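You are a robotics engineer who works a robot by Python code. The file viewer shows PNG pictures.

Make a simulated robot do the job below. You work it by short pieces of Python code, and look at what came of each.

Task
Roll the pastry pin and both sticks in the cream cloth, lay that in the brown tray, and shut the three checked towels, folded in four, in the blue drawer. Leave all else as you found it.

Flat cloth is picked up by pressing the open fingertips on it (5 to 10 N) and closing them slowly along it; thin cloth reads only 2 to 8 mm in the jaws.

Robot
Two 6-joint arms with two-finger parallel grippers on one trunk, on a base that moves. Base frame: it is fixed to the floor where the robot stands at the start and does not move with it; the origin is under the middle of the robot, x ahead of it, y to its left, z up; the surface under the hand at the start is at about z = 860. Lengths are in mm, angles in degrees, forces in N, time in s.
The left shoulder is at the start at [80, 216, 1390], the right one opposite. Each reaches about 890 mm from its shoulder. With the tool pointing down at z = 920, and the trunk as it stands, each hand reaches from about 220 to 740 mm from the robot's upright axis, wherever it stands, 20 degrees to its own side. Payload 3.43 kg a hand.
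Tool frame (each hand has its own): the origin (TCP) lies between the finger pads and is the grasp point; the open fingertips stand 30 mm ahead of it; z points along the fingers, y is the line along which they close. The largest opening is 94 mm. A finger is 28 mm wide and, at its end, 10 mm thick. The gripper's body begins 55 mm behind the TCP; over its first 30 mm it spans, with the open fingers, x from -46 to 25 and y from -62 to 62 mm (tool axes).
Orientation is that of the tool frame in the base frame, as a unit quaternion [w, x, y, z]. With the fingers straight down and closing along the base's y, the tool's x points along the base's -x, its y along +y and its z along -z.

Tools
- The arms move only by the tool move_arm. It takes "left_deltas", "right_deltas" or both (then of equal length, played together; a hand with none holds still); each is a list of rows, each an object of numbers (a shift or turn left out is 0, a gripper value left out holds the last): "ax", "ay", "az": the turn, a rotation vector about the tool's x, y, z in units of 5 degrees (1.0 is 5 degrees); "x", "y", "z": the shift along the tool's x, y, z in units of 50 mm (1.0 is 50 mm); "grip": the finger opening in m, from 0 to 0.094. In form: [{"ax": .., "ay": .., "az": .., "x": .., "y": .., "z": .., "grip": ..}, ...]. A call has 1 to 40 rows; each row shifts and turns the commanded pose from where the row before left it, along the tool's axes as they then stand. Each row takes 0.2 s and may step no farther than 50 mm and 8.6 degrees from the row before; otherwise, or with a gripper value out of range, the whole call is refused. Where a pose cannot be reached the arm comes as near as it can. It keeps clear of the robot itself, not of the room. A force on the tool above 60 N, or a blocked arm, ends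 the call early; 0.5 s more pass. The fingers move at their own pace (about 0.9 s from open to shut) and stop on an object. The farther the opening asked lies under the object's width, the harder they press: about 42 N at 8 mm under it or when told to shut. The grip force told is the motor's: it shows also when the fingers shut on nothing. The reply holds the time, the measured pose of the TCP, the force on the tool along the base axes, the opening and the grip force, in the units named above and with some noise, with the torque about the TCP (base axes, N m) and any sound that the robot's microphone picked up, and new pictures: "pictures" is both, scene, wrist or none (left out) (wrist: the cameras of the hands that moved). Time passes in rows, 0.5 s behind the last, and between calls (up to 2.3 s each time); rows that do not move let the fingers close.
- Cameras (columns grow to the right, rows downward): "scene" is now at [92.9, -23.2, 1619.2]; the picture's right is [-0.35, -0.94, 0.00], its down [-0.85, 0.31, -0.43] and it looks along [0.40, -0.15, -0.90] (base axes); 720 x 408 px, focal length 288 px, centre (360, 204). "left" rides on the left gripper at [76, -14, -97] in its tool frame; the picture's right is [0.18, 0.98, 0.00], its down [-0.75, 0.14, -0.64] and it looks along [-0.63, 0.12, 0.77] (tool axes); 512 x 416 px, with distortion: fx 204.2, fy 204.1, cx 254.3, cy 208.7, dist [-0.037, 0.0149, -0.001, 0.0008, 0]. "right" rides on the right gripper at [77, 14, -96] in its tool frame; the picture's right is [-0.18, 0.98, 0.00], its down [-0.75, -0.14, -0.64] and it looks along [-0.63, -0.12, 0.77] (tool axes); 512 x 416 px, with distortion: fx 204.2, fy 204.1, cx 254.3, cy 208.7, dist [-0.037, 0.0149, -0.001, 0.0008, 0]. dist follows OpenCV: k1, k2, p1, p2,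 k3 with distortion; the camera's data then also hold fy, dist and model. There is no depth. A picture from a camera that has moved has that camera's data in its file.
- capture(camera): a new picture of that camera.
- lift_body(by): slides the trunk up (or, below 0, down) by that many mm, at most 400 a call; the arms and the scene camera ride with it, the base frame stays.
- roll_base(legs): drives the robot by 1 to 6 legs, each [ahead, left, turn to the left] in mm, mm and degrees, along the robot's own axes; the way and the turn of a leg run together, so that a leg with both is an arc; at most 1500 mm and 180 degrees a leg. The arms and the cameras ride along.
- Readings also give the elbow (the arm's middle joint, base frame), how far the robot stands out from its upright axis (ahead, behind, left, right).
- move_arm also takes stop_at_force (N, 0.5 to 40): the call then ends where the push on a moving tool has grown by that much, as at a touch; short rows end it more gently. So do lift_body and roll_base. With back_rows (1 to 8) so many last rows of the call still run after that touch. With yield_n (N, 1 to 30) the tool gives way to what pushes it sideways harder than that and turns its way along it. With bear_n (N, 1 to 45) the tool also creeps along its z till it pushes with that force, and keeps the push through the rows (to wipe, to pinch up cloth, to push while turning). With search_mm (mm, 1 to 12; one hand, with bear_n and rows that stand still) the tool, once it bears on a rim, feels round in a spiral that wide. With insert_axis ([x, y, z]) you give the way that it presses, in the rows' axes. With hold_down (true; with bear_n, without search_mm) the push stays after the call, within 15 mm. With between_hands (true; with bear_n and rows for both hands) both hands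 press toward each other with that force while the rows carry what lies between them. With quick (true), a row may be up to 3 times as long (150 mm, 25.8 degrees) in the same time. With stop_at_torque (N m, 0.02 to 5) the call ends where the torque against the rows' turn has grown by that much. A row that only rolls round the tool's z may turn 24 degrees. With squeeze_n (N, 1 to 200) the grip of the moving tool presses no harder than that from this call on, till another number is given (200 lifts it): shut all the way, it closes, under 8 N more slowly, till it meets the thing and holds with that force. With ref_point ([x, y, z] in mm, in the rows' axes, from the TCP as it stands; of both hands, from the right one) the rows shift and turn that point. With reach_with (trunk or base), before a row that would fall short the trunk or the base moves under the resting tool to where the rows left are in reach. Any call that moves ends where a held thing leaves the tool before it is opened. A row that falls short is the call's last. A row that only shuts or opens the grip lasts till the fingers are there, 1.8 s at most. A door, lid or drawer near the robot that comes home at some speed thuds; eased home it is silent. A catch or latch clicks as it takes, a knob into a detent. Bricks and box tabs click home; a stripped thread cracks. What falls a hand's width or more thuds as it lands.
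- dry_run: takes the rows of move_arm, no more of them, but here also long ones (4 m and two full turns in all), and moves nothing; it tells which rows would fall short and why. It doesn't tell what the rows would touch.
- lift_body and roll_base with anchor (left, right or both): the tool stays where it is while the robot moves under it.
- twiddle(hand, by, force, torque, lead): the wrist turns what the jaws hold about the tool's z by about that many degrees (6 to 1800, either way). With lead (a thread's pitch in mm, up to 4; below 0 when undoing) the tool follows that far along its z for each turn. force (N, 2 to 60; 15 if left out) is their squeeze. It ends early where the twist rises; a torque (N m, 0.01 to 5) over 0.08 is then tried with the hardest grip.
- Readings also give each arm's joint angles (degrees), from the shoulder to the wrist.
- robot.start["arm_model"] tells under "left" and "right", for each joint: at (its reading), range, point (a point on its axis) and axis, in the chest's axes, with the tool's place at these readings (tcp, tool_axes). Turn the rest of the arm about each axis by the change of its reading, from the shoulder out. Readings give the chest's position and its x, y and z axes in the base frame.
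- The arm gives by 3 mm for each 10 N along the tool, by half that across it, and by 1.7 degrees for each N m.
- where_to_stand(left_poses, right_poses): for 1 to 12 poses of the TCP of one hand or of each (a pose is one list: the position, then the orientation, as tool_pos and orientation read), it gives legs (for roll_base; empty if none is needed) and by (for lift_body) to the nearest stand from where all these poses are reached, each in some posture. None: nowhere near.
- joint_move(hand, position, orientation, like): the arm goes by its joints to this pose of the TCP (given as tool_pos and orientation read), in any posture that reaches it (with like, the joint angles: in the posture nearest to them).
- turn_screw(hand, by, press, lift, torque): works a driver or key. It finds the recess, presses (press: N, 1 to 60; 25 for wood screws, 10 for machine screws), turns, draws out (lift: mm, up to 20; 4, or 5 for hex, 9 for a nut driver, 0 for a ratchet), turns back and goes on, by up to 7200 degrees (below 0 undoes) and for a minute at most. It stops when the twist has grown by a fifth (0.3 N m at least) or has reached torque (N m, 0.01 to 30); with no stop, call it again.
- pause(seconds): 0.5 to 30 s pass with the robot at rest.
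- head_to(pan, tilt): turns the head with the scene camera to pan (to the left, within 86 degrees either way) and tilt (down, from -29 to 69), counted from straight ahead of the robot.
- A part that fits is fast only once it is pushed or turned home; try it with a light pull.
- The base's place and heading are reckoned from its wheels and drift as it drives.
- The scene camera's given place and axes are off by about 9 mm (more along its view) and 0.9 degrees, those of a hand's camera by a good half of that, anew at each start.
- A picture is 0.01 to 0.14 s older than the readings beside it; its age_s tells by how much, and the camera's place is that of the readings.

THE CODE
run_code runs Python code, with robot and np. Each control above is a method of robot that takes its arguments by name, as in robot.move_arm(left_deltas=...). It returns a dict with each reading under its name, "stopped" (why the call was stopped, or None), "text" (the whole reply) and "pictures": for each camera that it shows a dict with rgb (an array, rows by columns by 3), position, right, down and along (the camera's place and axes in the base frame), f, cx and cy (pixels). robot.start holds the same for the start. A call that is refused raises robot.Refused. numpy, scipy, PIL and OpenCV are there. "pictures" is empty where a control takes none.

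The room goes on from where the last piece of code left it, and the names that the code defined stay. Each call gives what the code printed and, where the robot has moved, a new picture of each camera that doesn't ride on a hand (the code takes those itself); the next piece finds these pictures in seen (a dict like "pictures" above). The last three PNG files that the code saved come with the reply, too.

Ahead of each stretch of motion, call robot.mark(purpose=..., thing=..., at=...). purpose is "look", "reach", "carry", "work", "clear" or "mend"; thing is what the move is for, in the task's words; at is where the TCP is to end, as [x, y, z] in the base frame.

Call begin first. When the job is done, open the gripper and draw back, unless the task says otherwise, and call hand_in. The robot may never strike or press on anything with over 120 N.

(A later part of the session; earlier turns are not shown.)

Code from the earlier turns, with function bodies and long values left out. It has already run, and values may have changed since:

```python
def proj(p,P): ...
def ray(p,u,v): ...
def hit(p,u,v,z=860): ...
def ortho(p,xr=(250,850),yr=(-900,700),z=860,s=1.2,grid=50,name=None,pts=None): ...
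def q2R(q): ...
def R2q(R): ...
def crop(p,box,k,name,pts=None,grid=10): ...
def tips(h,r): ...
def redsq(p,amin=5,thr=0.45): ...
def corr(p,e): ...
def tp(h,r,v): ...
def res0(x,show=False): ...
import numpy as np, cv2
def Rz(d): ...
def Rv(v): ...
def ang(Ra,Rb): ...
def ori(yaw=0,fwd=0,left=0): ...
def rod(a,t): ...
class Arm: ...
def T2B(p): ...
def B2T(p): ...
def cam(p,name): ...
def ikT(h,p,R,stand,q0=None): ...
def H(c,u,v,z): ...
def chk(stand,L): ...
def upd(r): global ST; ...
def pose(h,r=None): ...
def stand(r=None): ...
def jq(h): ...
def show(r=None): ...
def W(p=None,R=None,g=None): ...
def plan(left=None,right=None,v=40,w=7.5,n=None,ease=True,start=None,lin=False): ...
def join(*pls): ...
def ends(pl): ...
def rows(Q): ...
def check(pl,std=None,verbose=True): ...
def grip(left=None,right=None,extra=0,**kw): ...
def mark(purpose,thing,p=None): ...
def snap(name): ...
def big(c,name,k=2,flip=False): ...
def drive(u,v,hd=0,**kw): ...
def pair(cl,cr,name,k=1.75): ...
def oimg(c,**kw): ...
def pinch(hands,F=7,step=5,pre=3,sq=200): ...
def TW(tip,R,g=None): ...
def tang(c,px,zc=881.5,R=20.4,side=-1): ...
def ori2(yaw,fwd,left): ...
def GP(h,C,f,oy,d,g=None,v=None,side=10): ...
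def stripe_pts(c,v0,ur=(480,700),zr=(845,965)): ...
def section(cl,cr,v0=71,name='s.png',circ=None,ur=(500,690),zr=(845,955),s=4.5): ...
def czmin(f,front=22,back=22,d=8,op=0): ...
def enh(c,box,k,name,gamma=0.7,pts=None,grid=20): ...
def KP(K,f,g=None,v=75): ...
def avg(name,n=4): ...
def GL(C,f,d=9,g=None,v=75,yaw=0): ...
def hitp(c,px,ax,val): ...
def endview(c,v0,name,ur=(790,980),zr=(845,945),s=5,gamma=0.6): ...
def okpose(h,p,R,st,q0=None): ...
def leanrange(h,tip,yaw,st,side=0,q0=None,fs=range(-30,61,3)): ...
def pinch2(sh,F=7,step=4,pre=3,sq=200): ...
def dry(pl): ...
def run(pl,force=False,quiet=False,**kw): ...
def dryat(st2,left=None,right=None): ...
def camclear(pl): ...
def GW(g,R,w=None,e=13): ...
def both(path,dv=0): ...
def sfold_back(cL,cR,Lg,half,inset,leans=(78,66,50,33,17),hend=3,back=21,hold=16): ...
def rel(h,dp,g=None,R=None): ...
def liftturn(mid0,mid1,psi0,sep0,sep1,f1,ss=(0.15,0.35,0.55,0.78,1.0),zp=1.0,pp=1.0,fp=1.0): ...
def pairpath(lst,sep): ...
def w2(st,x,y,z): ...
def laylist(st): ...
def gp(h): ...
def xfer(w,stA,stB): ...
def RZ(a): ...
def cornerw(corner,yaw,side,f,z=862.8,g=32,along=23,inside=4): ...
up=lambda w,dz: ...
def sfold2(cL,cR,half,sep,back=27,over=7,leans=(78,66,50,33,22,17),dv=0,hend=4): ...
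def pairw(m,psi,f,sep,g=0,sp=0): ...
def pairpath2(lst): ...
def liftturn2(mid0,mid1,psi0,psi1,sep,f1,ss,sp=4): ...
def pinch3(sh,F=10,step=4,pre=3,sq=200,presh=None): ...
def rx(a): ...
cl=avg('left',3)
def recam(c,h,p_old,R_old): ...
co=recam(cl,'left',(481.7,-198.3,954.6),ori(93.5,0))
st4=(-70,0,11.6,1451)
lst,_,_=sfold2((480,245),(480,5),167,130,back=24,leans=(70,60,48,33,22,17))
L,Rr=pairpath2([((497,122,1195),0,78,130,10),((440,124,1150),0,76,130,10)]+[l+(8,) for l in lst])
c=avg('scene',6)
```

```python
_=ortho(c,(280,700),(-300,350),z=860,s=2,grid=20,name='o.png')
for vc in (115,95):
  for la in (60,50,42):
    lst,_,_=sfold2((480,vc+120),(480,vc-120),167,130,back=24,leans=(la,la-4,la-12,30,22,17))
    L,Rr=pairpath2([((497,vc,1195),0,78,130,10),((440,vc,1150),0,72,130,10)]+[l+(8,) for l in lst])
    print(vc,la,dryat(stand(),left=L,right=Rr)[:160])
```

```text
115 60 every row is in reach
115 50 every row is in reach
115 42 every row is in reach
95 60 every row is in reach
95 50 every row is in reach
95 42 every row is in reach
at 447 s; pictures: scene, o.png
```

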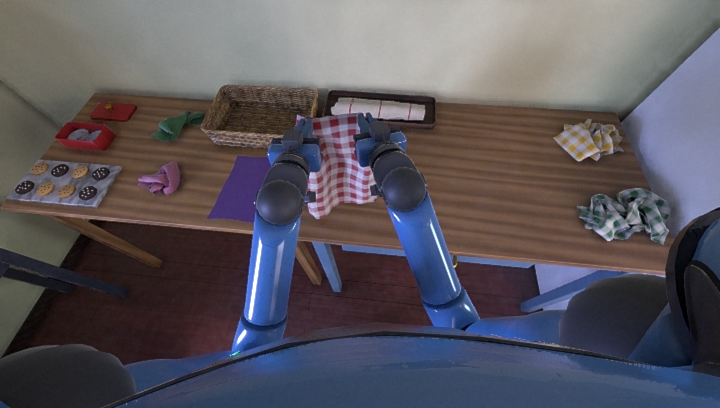

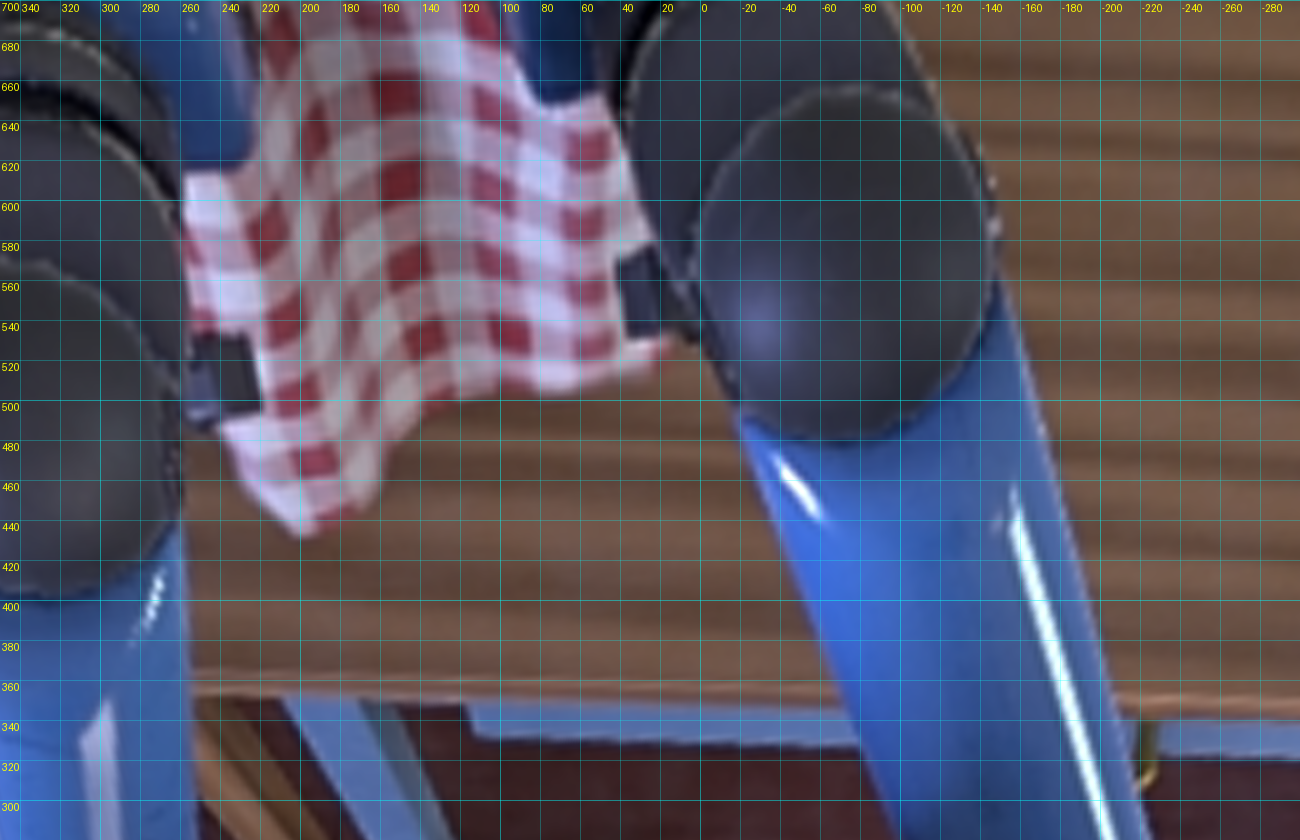

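```python
mark('work','red checked towel',(460,112,893))
vc=112
L,Rr=pairpath2([((522,vc,1192),0,78,130,10),((508,vc,1165),-1,76,130,10),((458,vc,1135),-1,72,130,9),((400,vc,1088),-1,66,130,8),((342,vc,1032),-1,60,130,8)])
pl=plan(left=L,right=Rr,v=18); r=run(pl,quiet=True); show()
c=avg('scene',8); _=ortho(c,(280,600),(-80,300),z=862,s=3.2,grid=20,name='o.png')
cr=avg('right',3); cl=avg('left',3); pair(cl,cr,'p.png')
```

```text
left p [ 323.7  182.6 1059.1] z [ 0.86 -0.15 -0.49] y [ 0.14  0.99 -0.07] w 3.8 gf 7.0 F [-0.1  1.5 -1. ] q [-18 -28 133   5 -45  -1]
right p [ 321.4   44.7 1058.1] z [ 0.86  0.13 -0.49] y [-0.1   0.99  0.07] w 7.0 gf 14.7 F [-0.4  0.4 -4.4] q [-55 -20 127 -50 -73  62]
stand [ -67.5    6.7   11.4 1450.9] t 451.7 stopped None ["left joints allow a turn about the tool's z of: [170.0, -170.0]", "right joints allow a turn about the tool's z of: [110.0, -230.0]"]
at 452 s; pictures: scene, o.png, p.png
```

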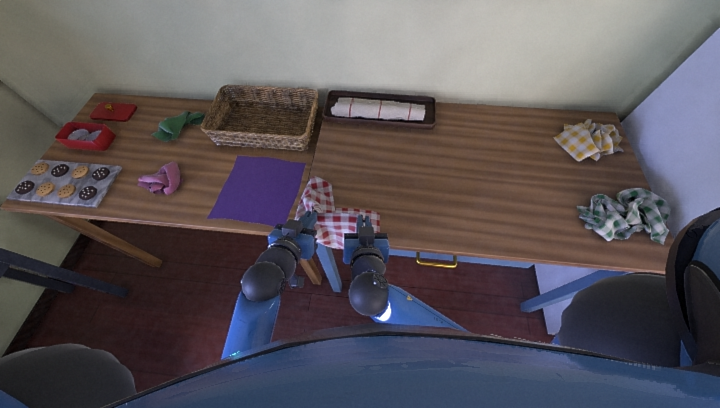

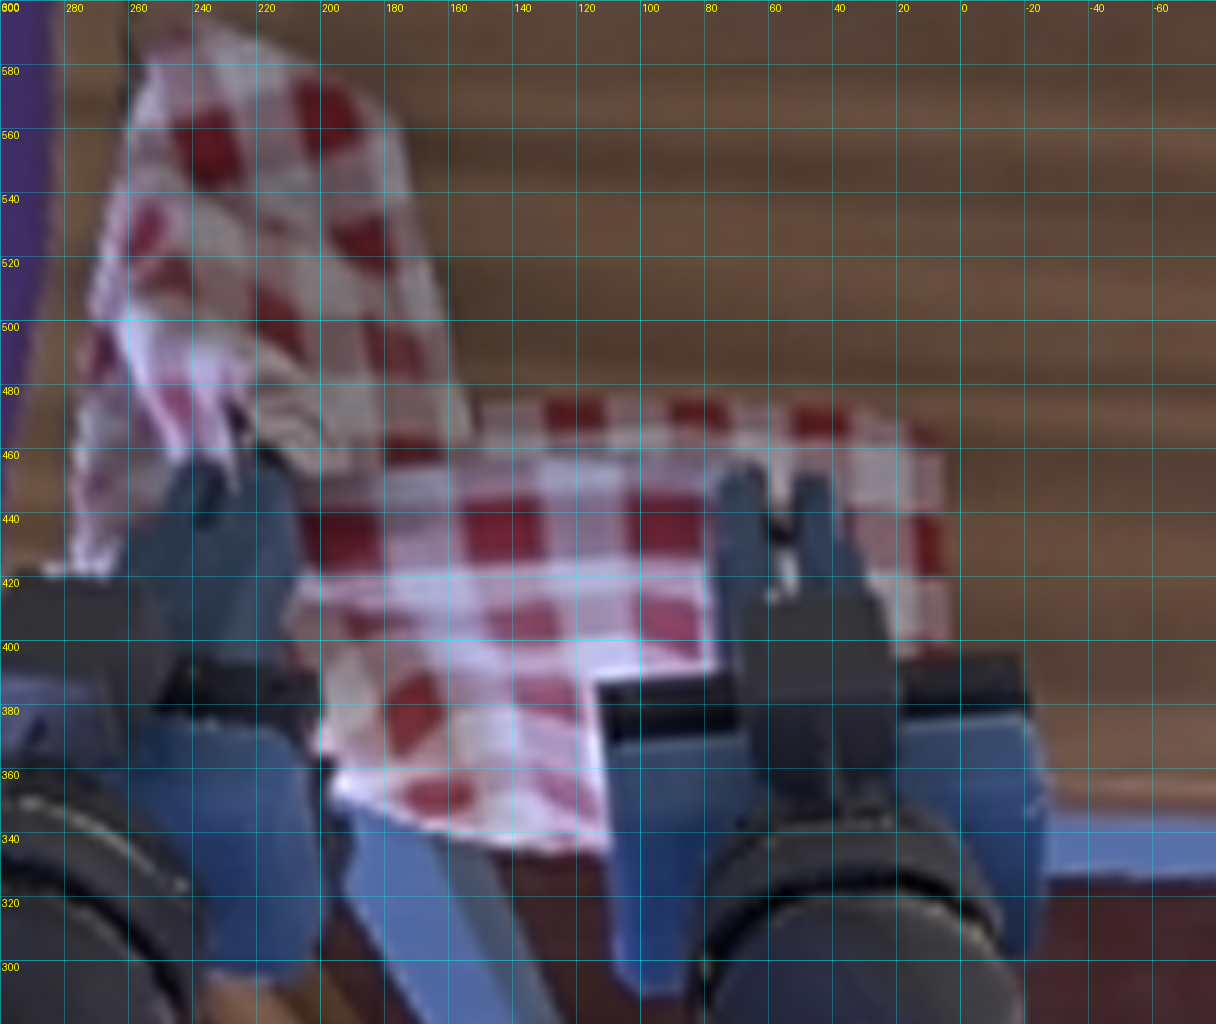

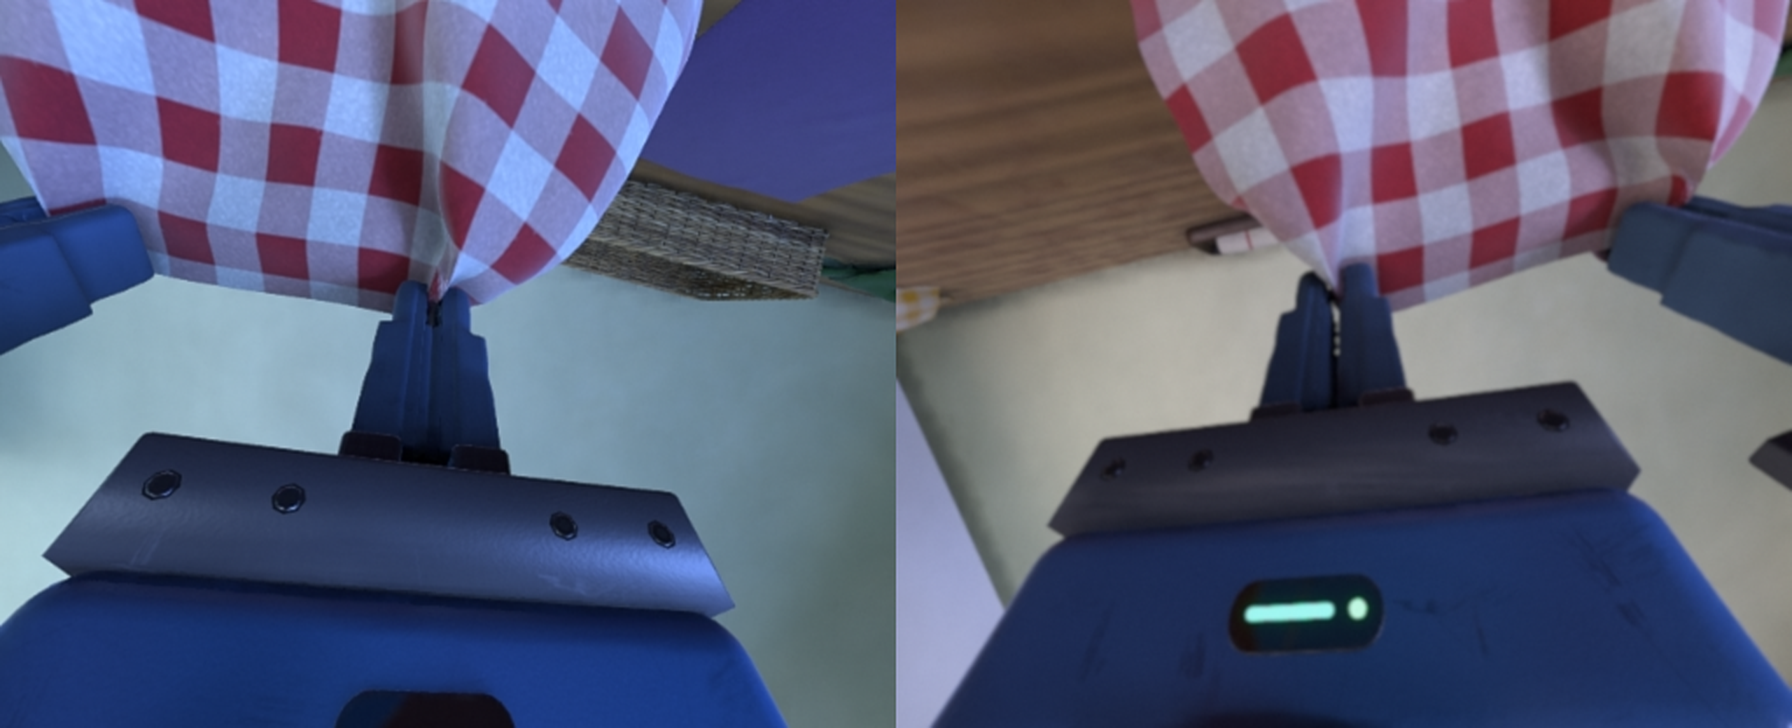

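```python
c=avg('scene',12); enh(c,(280,165,400,260),10,'e1.png',gamma=0.6)
print(c['position'])
```

```text
[  31.37773584   22.72610927 1685.8535201 ]
at 452 s; pictures: e1.png
```

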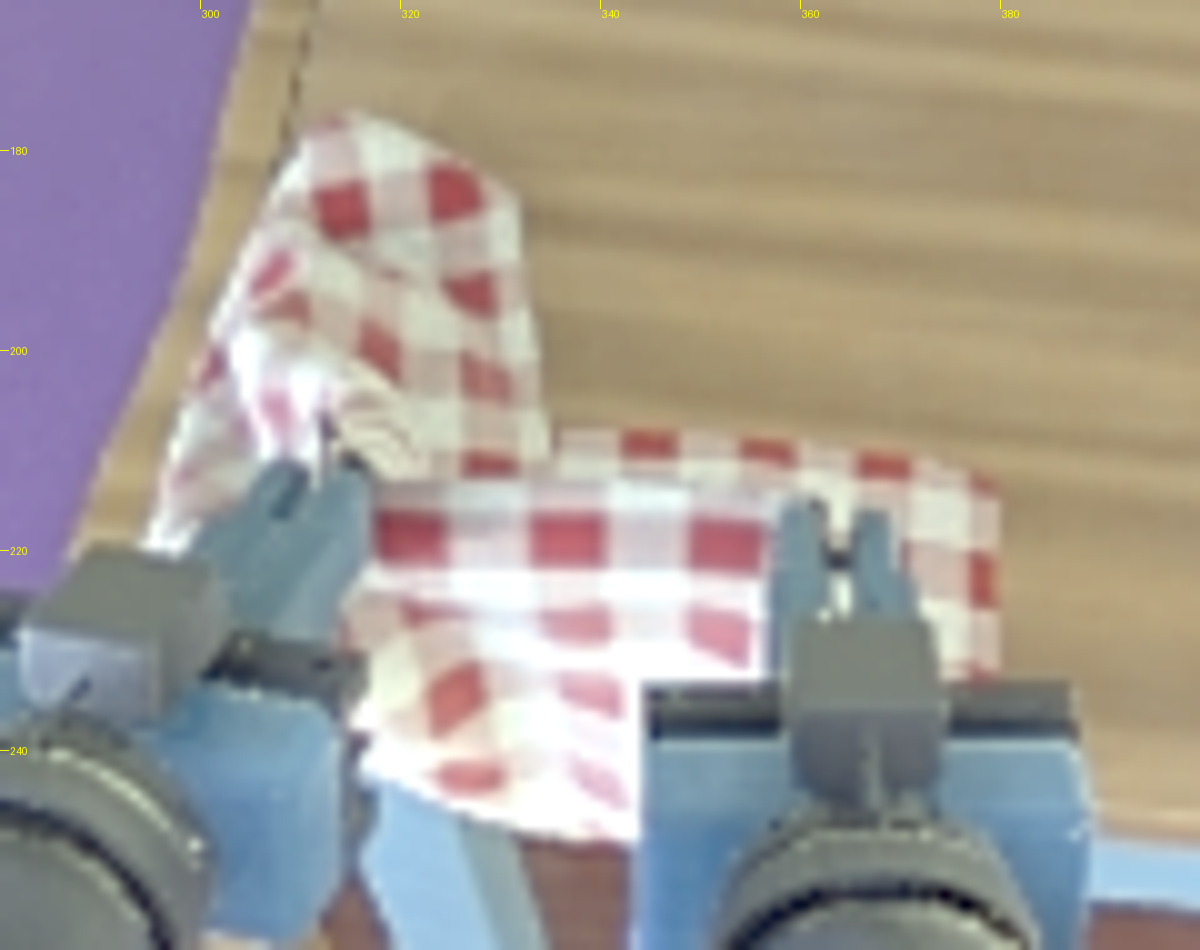

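```python
mark('mend','red checked towel',(440,112,1130))
L,Rr=pairpath2([((385,vc,1115),-1,62,130,8),((462,vc,1172),-1,60,130,8)])
pl=plan(left=L,right=Rr,v=18); r=run(pl,quiet=True); show()
c=avg('scene',8); enh(c,(280,120,420,260),7,'e1.png',gamma=0.6)
print(proj(c,np.array([[480,230,862],[480,112,862],[480,0,862.]])).round())
```

```text
left p [ 444.3  182.4 1197.7] z [ 0.86 -0.15 -0.49] y [ 0.14  0.99 -0.07] w 3.8 gf 6.6 F [-0.2  0.6 -2.5] q [-15   3 134   6 -77   0]
right p [ 441.6   43.8 1198.4] z [ 0.86  0.12 -0.49] y [-0.11  0.99  0.06] w 7.0 gf 14.9 F [-0.5  1.  -5.9] q [-33   3 135 -31 -83  28]
stand [ -67.1    6.8   11.4 1450.9] t 455.2 stopped None ["left joints allow a turn about the tool's z of: [170.0, -170.0]", "right joints allow a turn about the tool's z of: [140.0, -200.0]"]
[[312. 205.]
 [348. 207.]
 [382. 209.]]
at 455 s; pictures: scene, e1.png
```

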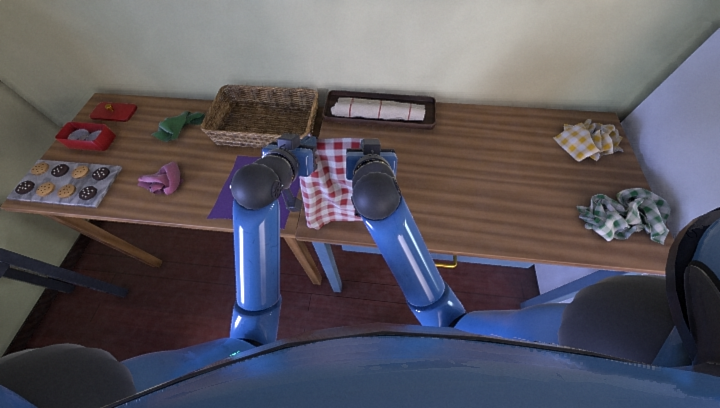

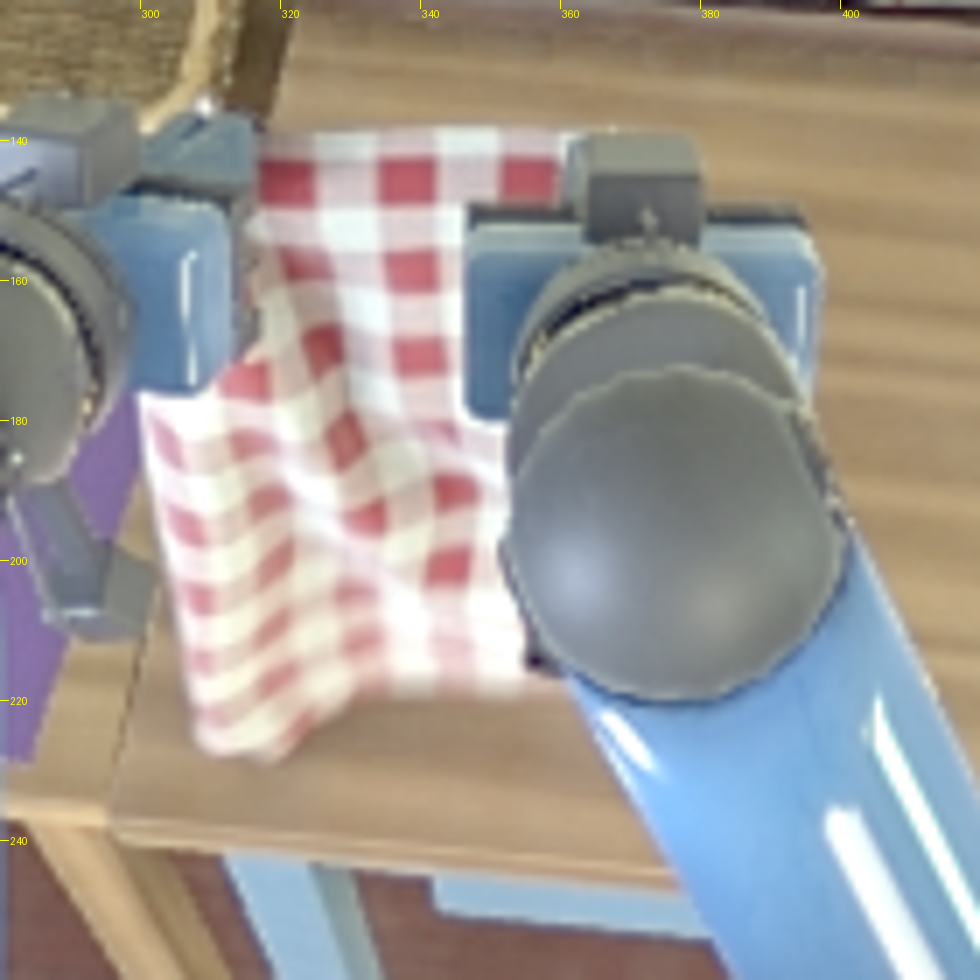

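```python
L,Rr=pairpath2([((520,vc,1176),-1,68,130,8),((508,vc,1152),-1,66,130,8),((482,vc,1125),-1,60,130,8),((465,vc,1095),-1,56,130,8)])
pl=plan(left=L,right=Rr,v=16); r=run(pl,quiet=True); show()
c=avg('scene',8); enh(c,(280,130,420,260),7,'e1.png',gamma=0.6)
cr=avg('right',3); cl=avg('left',3); pair(cl,cr,'p.png')
```

```text
left p [ 447.7  181.1 1122.1] z [ 0.82 -0.15 -0.56] y [ 0.13  0.99 -0.08] w 3.8 gf 6.8 F [ 1.2  0.1 -0.3] q [-16  -1 126   6 -68   0]
right p [ 445.7   43.7 1121.7] z [ 0.82  0.12 -0.56] y [-0.09  0.99  0.08] w 7.0 gf 14.5 F [ 1.   0.4 -3.2] q [-31  -2 127 -29 -76  34]
stand [ -67.     6.9   11.4 1450.9] t 459.9 stopped None ["left joints allow a turn about the tool's z of: [170.0, -170.0]", "right joints allow a turn about the tool's z of: [130.0, -200.0]"]
at 461 s; pictures: scene, e1.png, p.png
```

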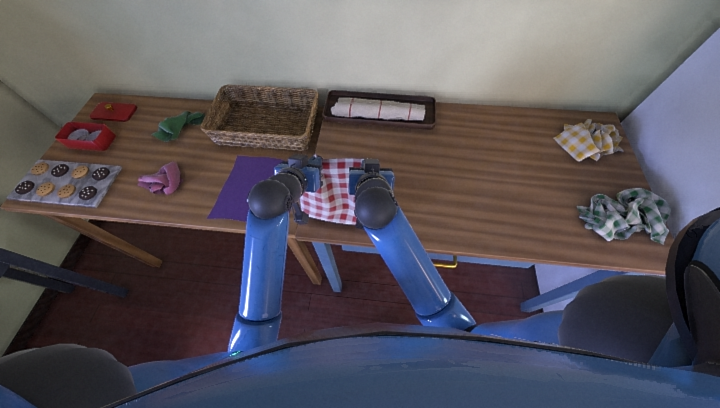

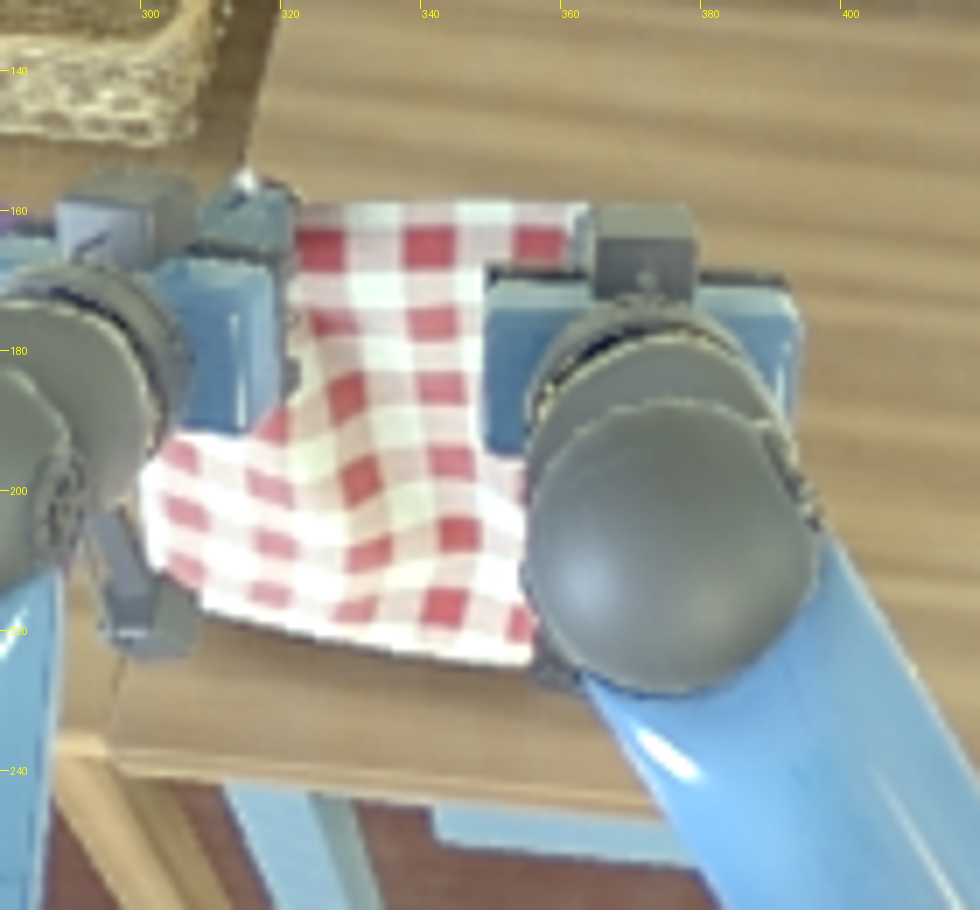

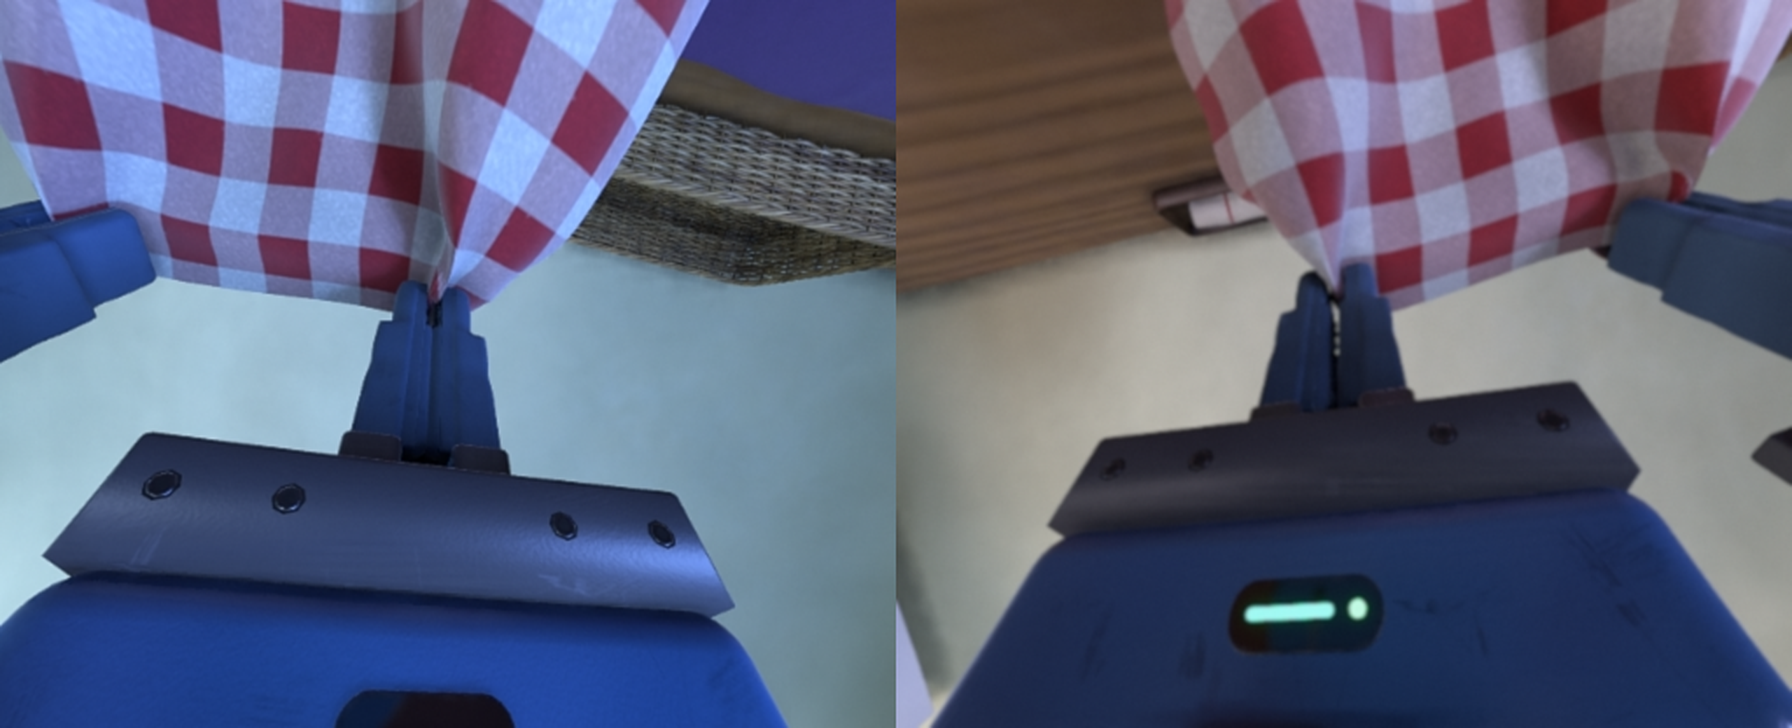

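```python
mark('work','red checked towel',(460,112,893))
L,Rr=pairpath2([((432,vc,1060),-1,54,130,8),((385,vc,1018),-1,52,130,8)])
pl=plan(left=L,right=Rr,v=16); r=run(pl,quiet=True); show()
c=avg('scene',8); enh(c,(280,150,420,270),7,'e1.png',gamma=0.6)
_=ortho(c,(280,620),(-80,300),z=862,s=3,grid=20,name='o.png')
```

```text
left p [ 371.4  181.6 1046.9] z [ 0.78 -0.15 -0.61] y [ 0.13  0.99 -0.08] w 3.8 gf 6.3 F [ 4.1 -1.1 -1.3] q [-16 -16 127   6 -59  -1]
right p [ 368.5   43.1 1047.1] z [ 0.79  0.13 -0.6 ] y [-0.1   0.99  0.08] w 7.0 gf 14.5 F [ 1.9  1.  -3.5] q [-42 -14 125 -36 -72  49]
stand [ -67.3    6.9   11.4 1450.9] t 463.0 stopped None ["left joints allow a turn about the tool's z of: [170.0, -170.0]", "right joints allow a turn about the tool's z of: [120.0, -220.0]"]
at 463 s; pictures: scene, e1.png, o.png
```

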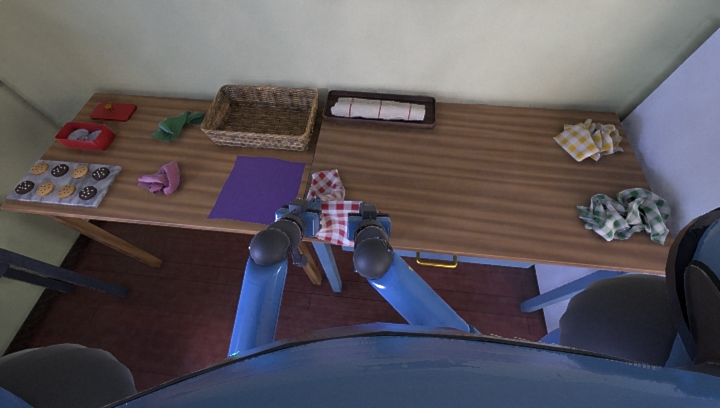

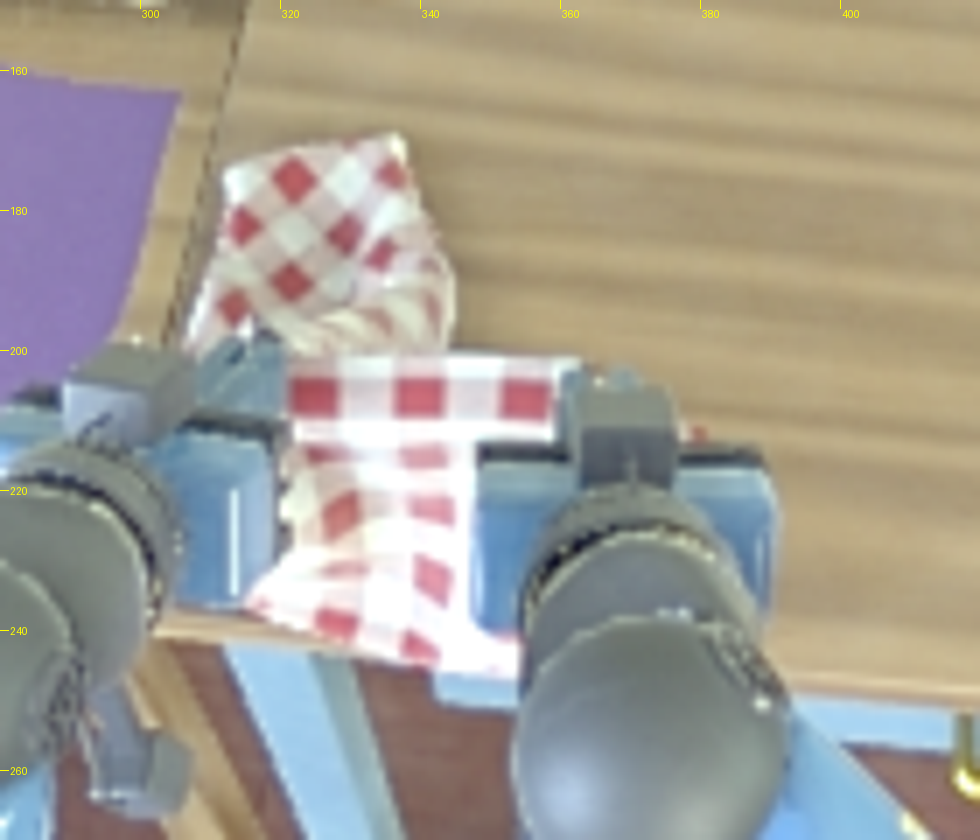

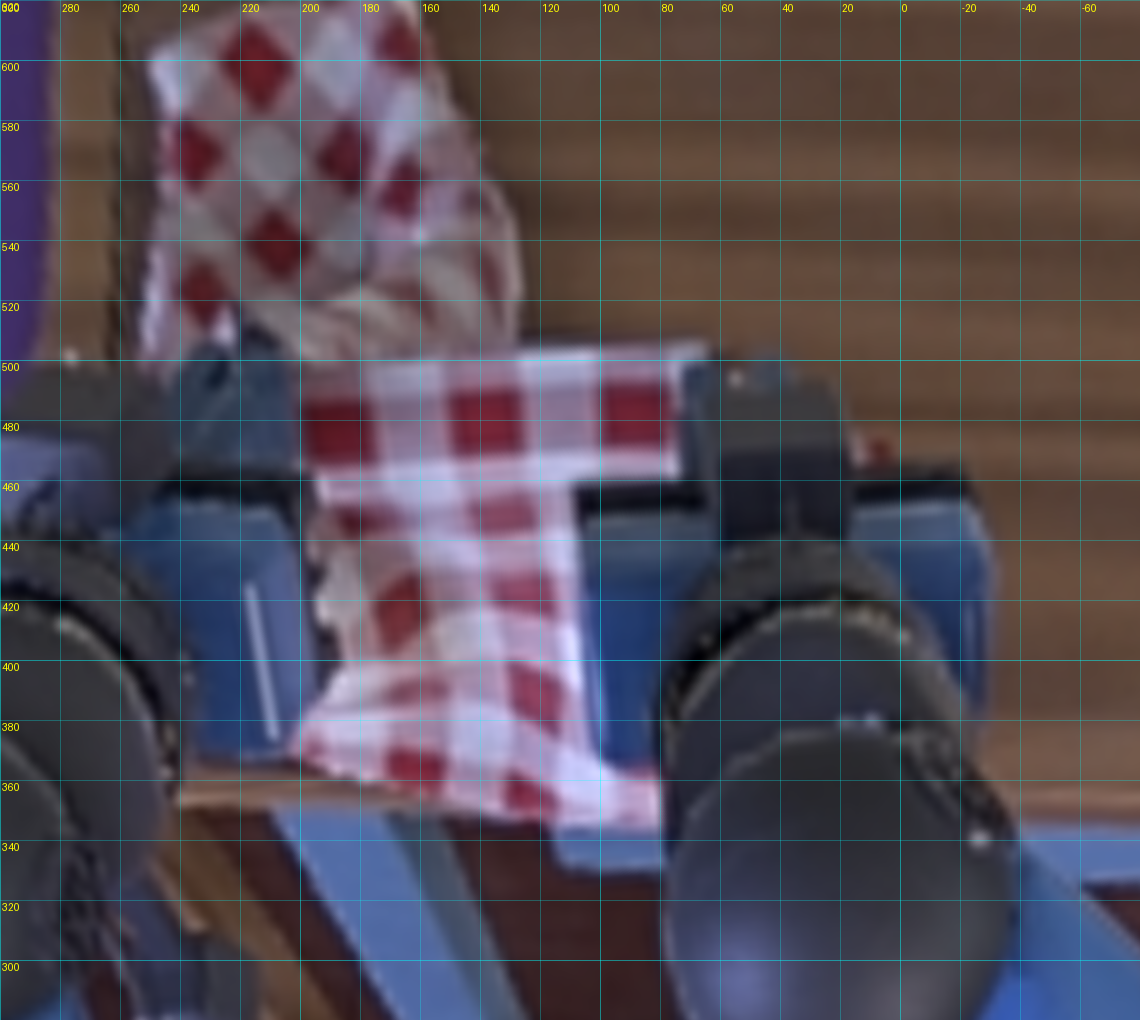

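```python
c=avg('scene',24)
im=c['rgb'].astype(np.float32); bl=cv2.GaussianBlur(im,(0,0),1.0); cs=dict(c); cs['rgb']=np.clip(im+1.2*(im-bl),0,255).astype(np.uint8)
enh(cs,(295,160,365,225),16,'e1.png',gamma=0.9,grid=10)
cl=avg('left',3); cr=avg('right',3); pair(cl,cr,'p.png')
```

```text
at 463 s; pictures: e1.png, p.png
```

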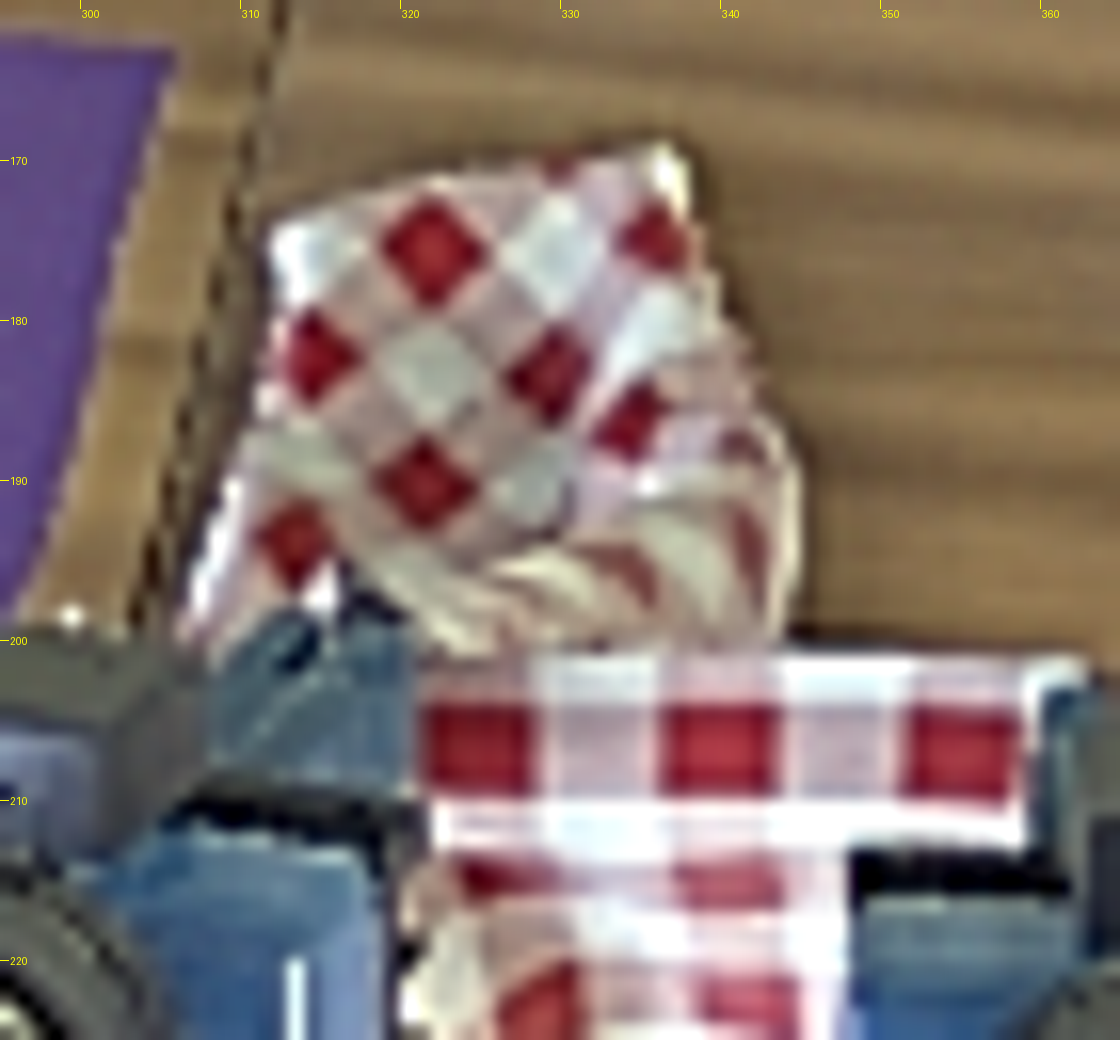

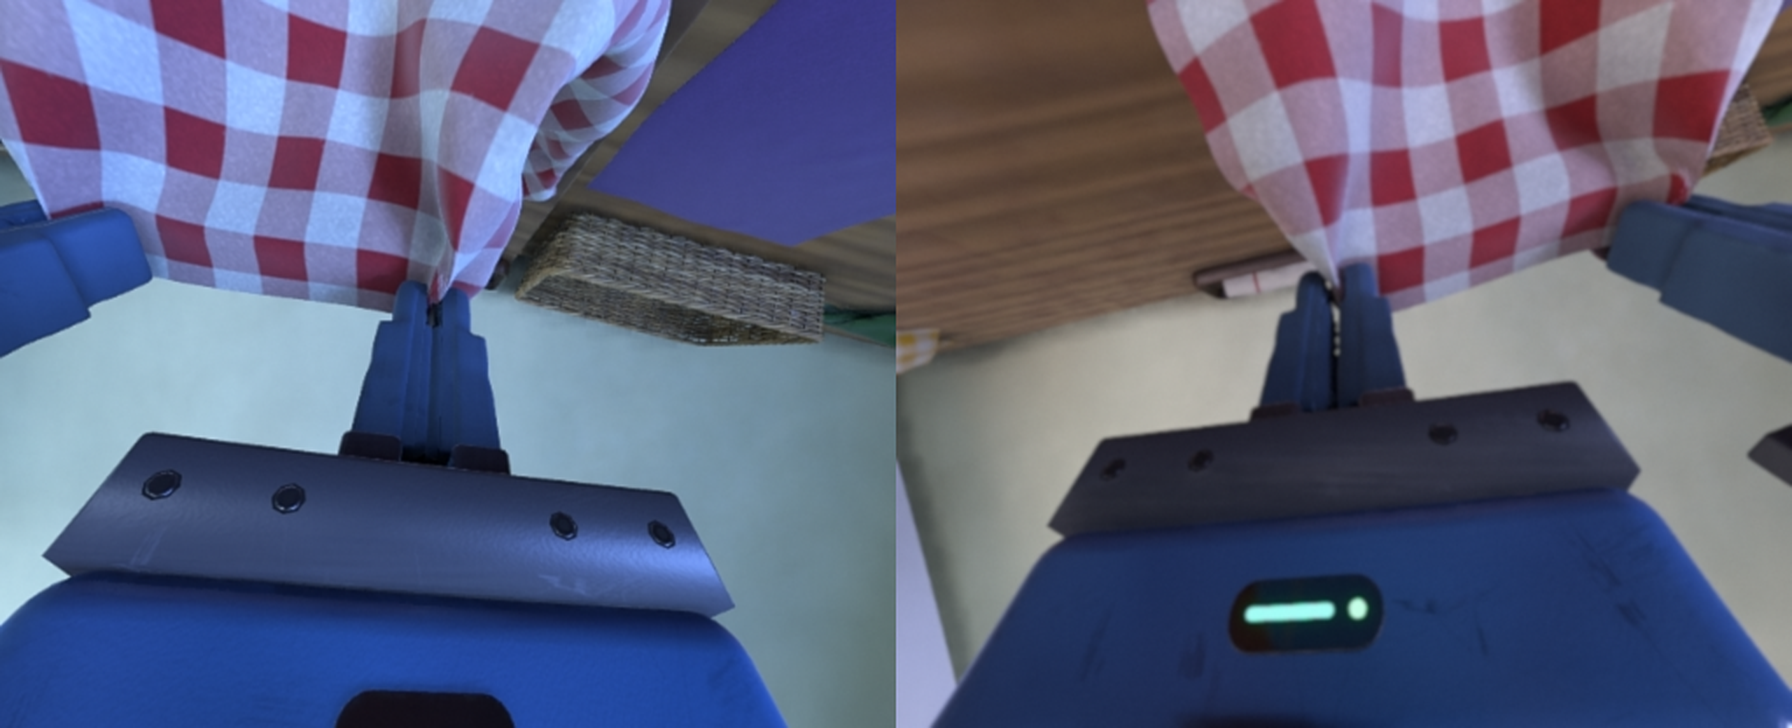

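```python
mark('mend','red checked towel',(480,-330,1230))
st=stand()
L,Rr=pairpath2([((430,vc,1120),3,62,130,8),(w2(st,575,0,1215),st[2],78,130,8)])
pl=plan(left=L,right=Rr,v=26); r=run(pl,quiet=True)
st1=(-18,-600,30,1451)
def laylist(st,sg): return [(w2(st,582,3*sg,1182),st[2]+14*sg,74,130,8),(w2(st,628,28*sg,1130),st[2]+26*sg,62,130,8),(w2(st,660,48*sg,1030),st[2]+30*sg,50,130,8),(w2(st,675,58*sg,940),st[2]+30*sg,40,130,8),(w2(st,685,65*sg,890),st[2]+30*sg,32,130,8)]
L,Rr=pairpath2(laylist(st1,1)); print(dryat(st1,left=L,right=Rr)[:200])
r=upd(robot.head_to(pan=-25,tilt=58))
drive(*st1[:3])
c=avg('scene',6); big(c,'s.png')
```

```text
every row is in reach
left p [ 425.2 -272.1 1233.4] z [ 0.91  0.35 -0.21] y [-0.36  0.93 -0.03] w 3.8 gf 5.8 F [ 1.6  0.3 -3.1] q [-24   0 133 -18 -56  15]
right p [ 493.3 -393.4 1233.4] z [ 0.78  0.59 -0.21] y [-0.6   0.8   0.03] w 7.0 gf 15.2 F [-1.5 -1.5 -6.3] q [-23   0 133 -18 -56  15]
stand [ -20.4 -600.1   29.2 1450.9] t 471.9 stopped None []
at 472 s; pictures: scene, s.png
```

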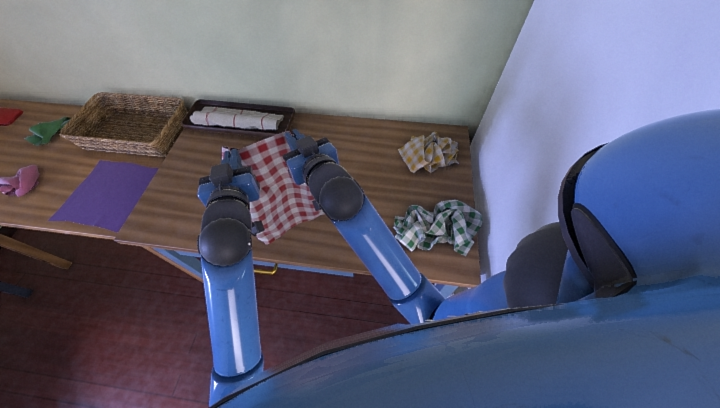

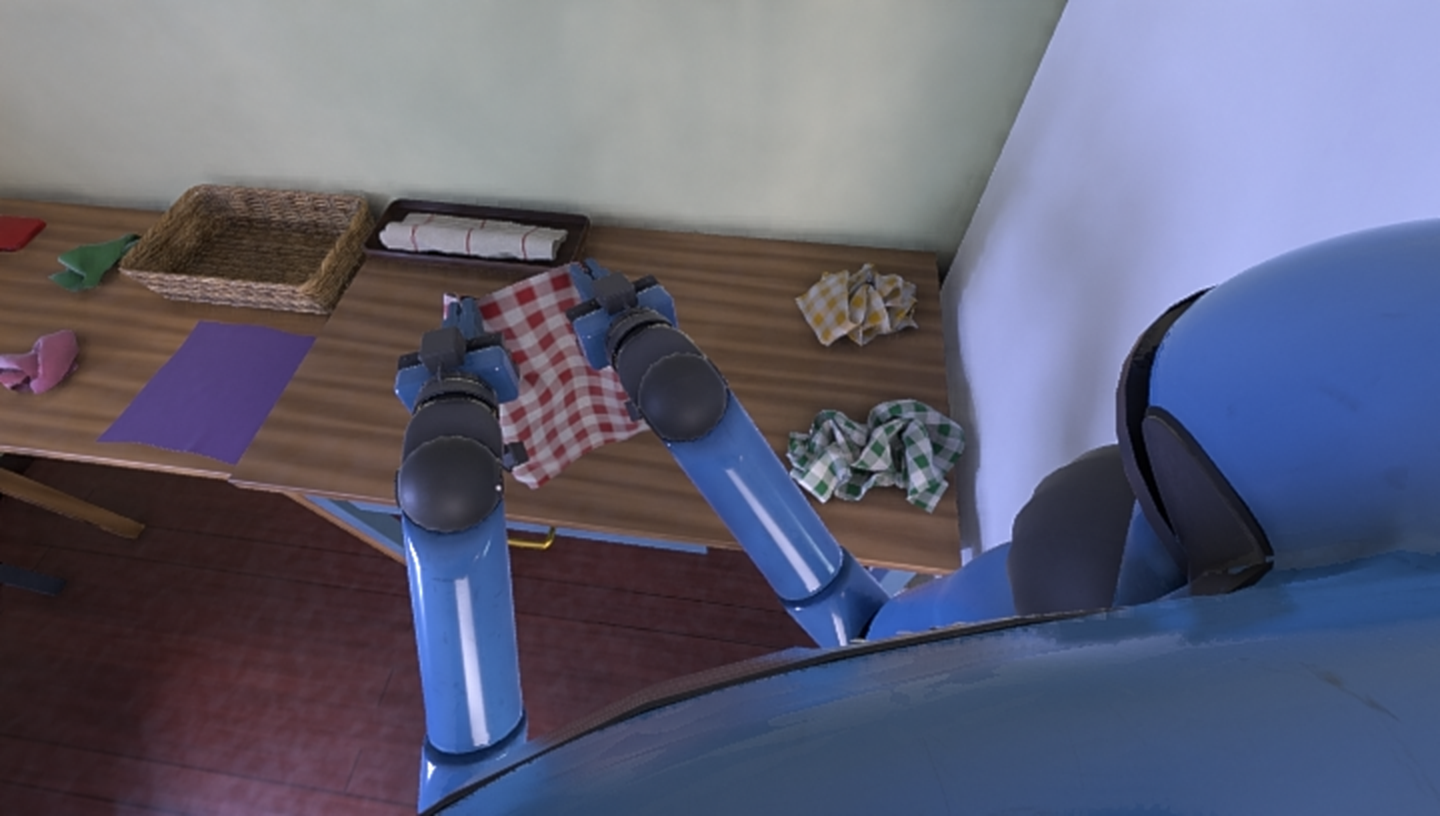

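```python
st=stand()
L,Rr=pairpath2(laylist(st,1)); pl=plan(left=L,right=Rr,v=24); r=run(pl,quiet=True)
d=np.array([0.5,0.866])*190
drive(st[0]+d[0],st[1]+d[1],st[2])
c=avg('scene',4); _=ortho(c,(300,850),(-550,150),z=863,s=1.8,name='o.png')
cr=avg('right',3); cl=avg('left',3); pair(cl,cr,'p.png')
```

```text
left p [578.  -13.3 921. ] z [ 0.39  0.38 -0.84] y [-0.82  0.57 -0.12] w 3.6 gf 5.6 F [-1.4 -1.5 -0.9] q [-15  20  72 -18 -64  47]
right p [697.  -84.1 920.7] z [ 0.15  0.52 -0.84] y [-0.89  0.44  0.11] w 7.2 gf 15.5 F [ 0.5  0.4 -2.5] q [-14  44  31  22 -48 -29]
stand [  74.1 -433.7   29.1 1450.9] t 480.7 stopped None []
at 481 s; pictures: scene, o.png, p.png
```

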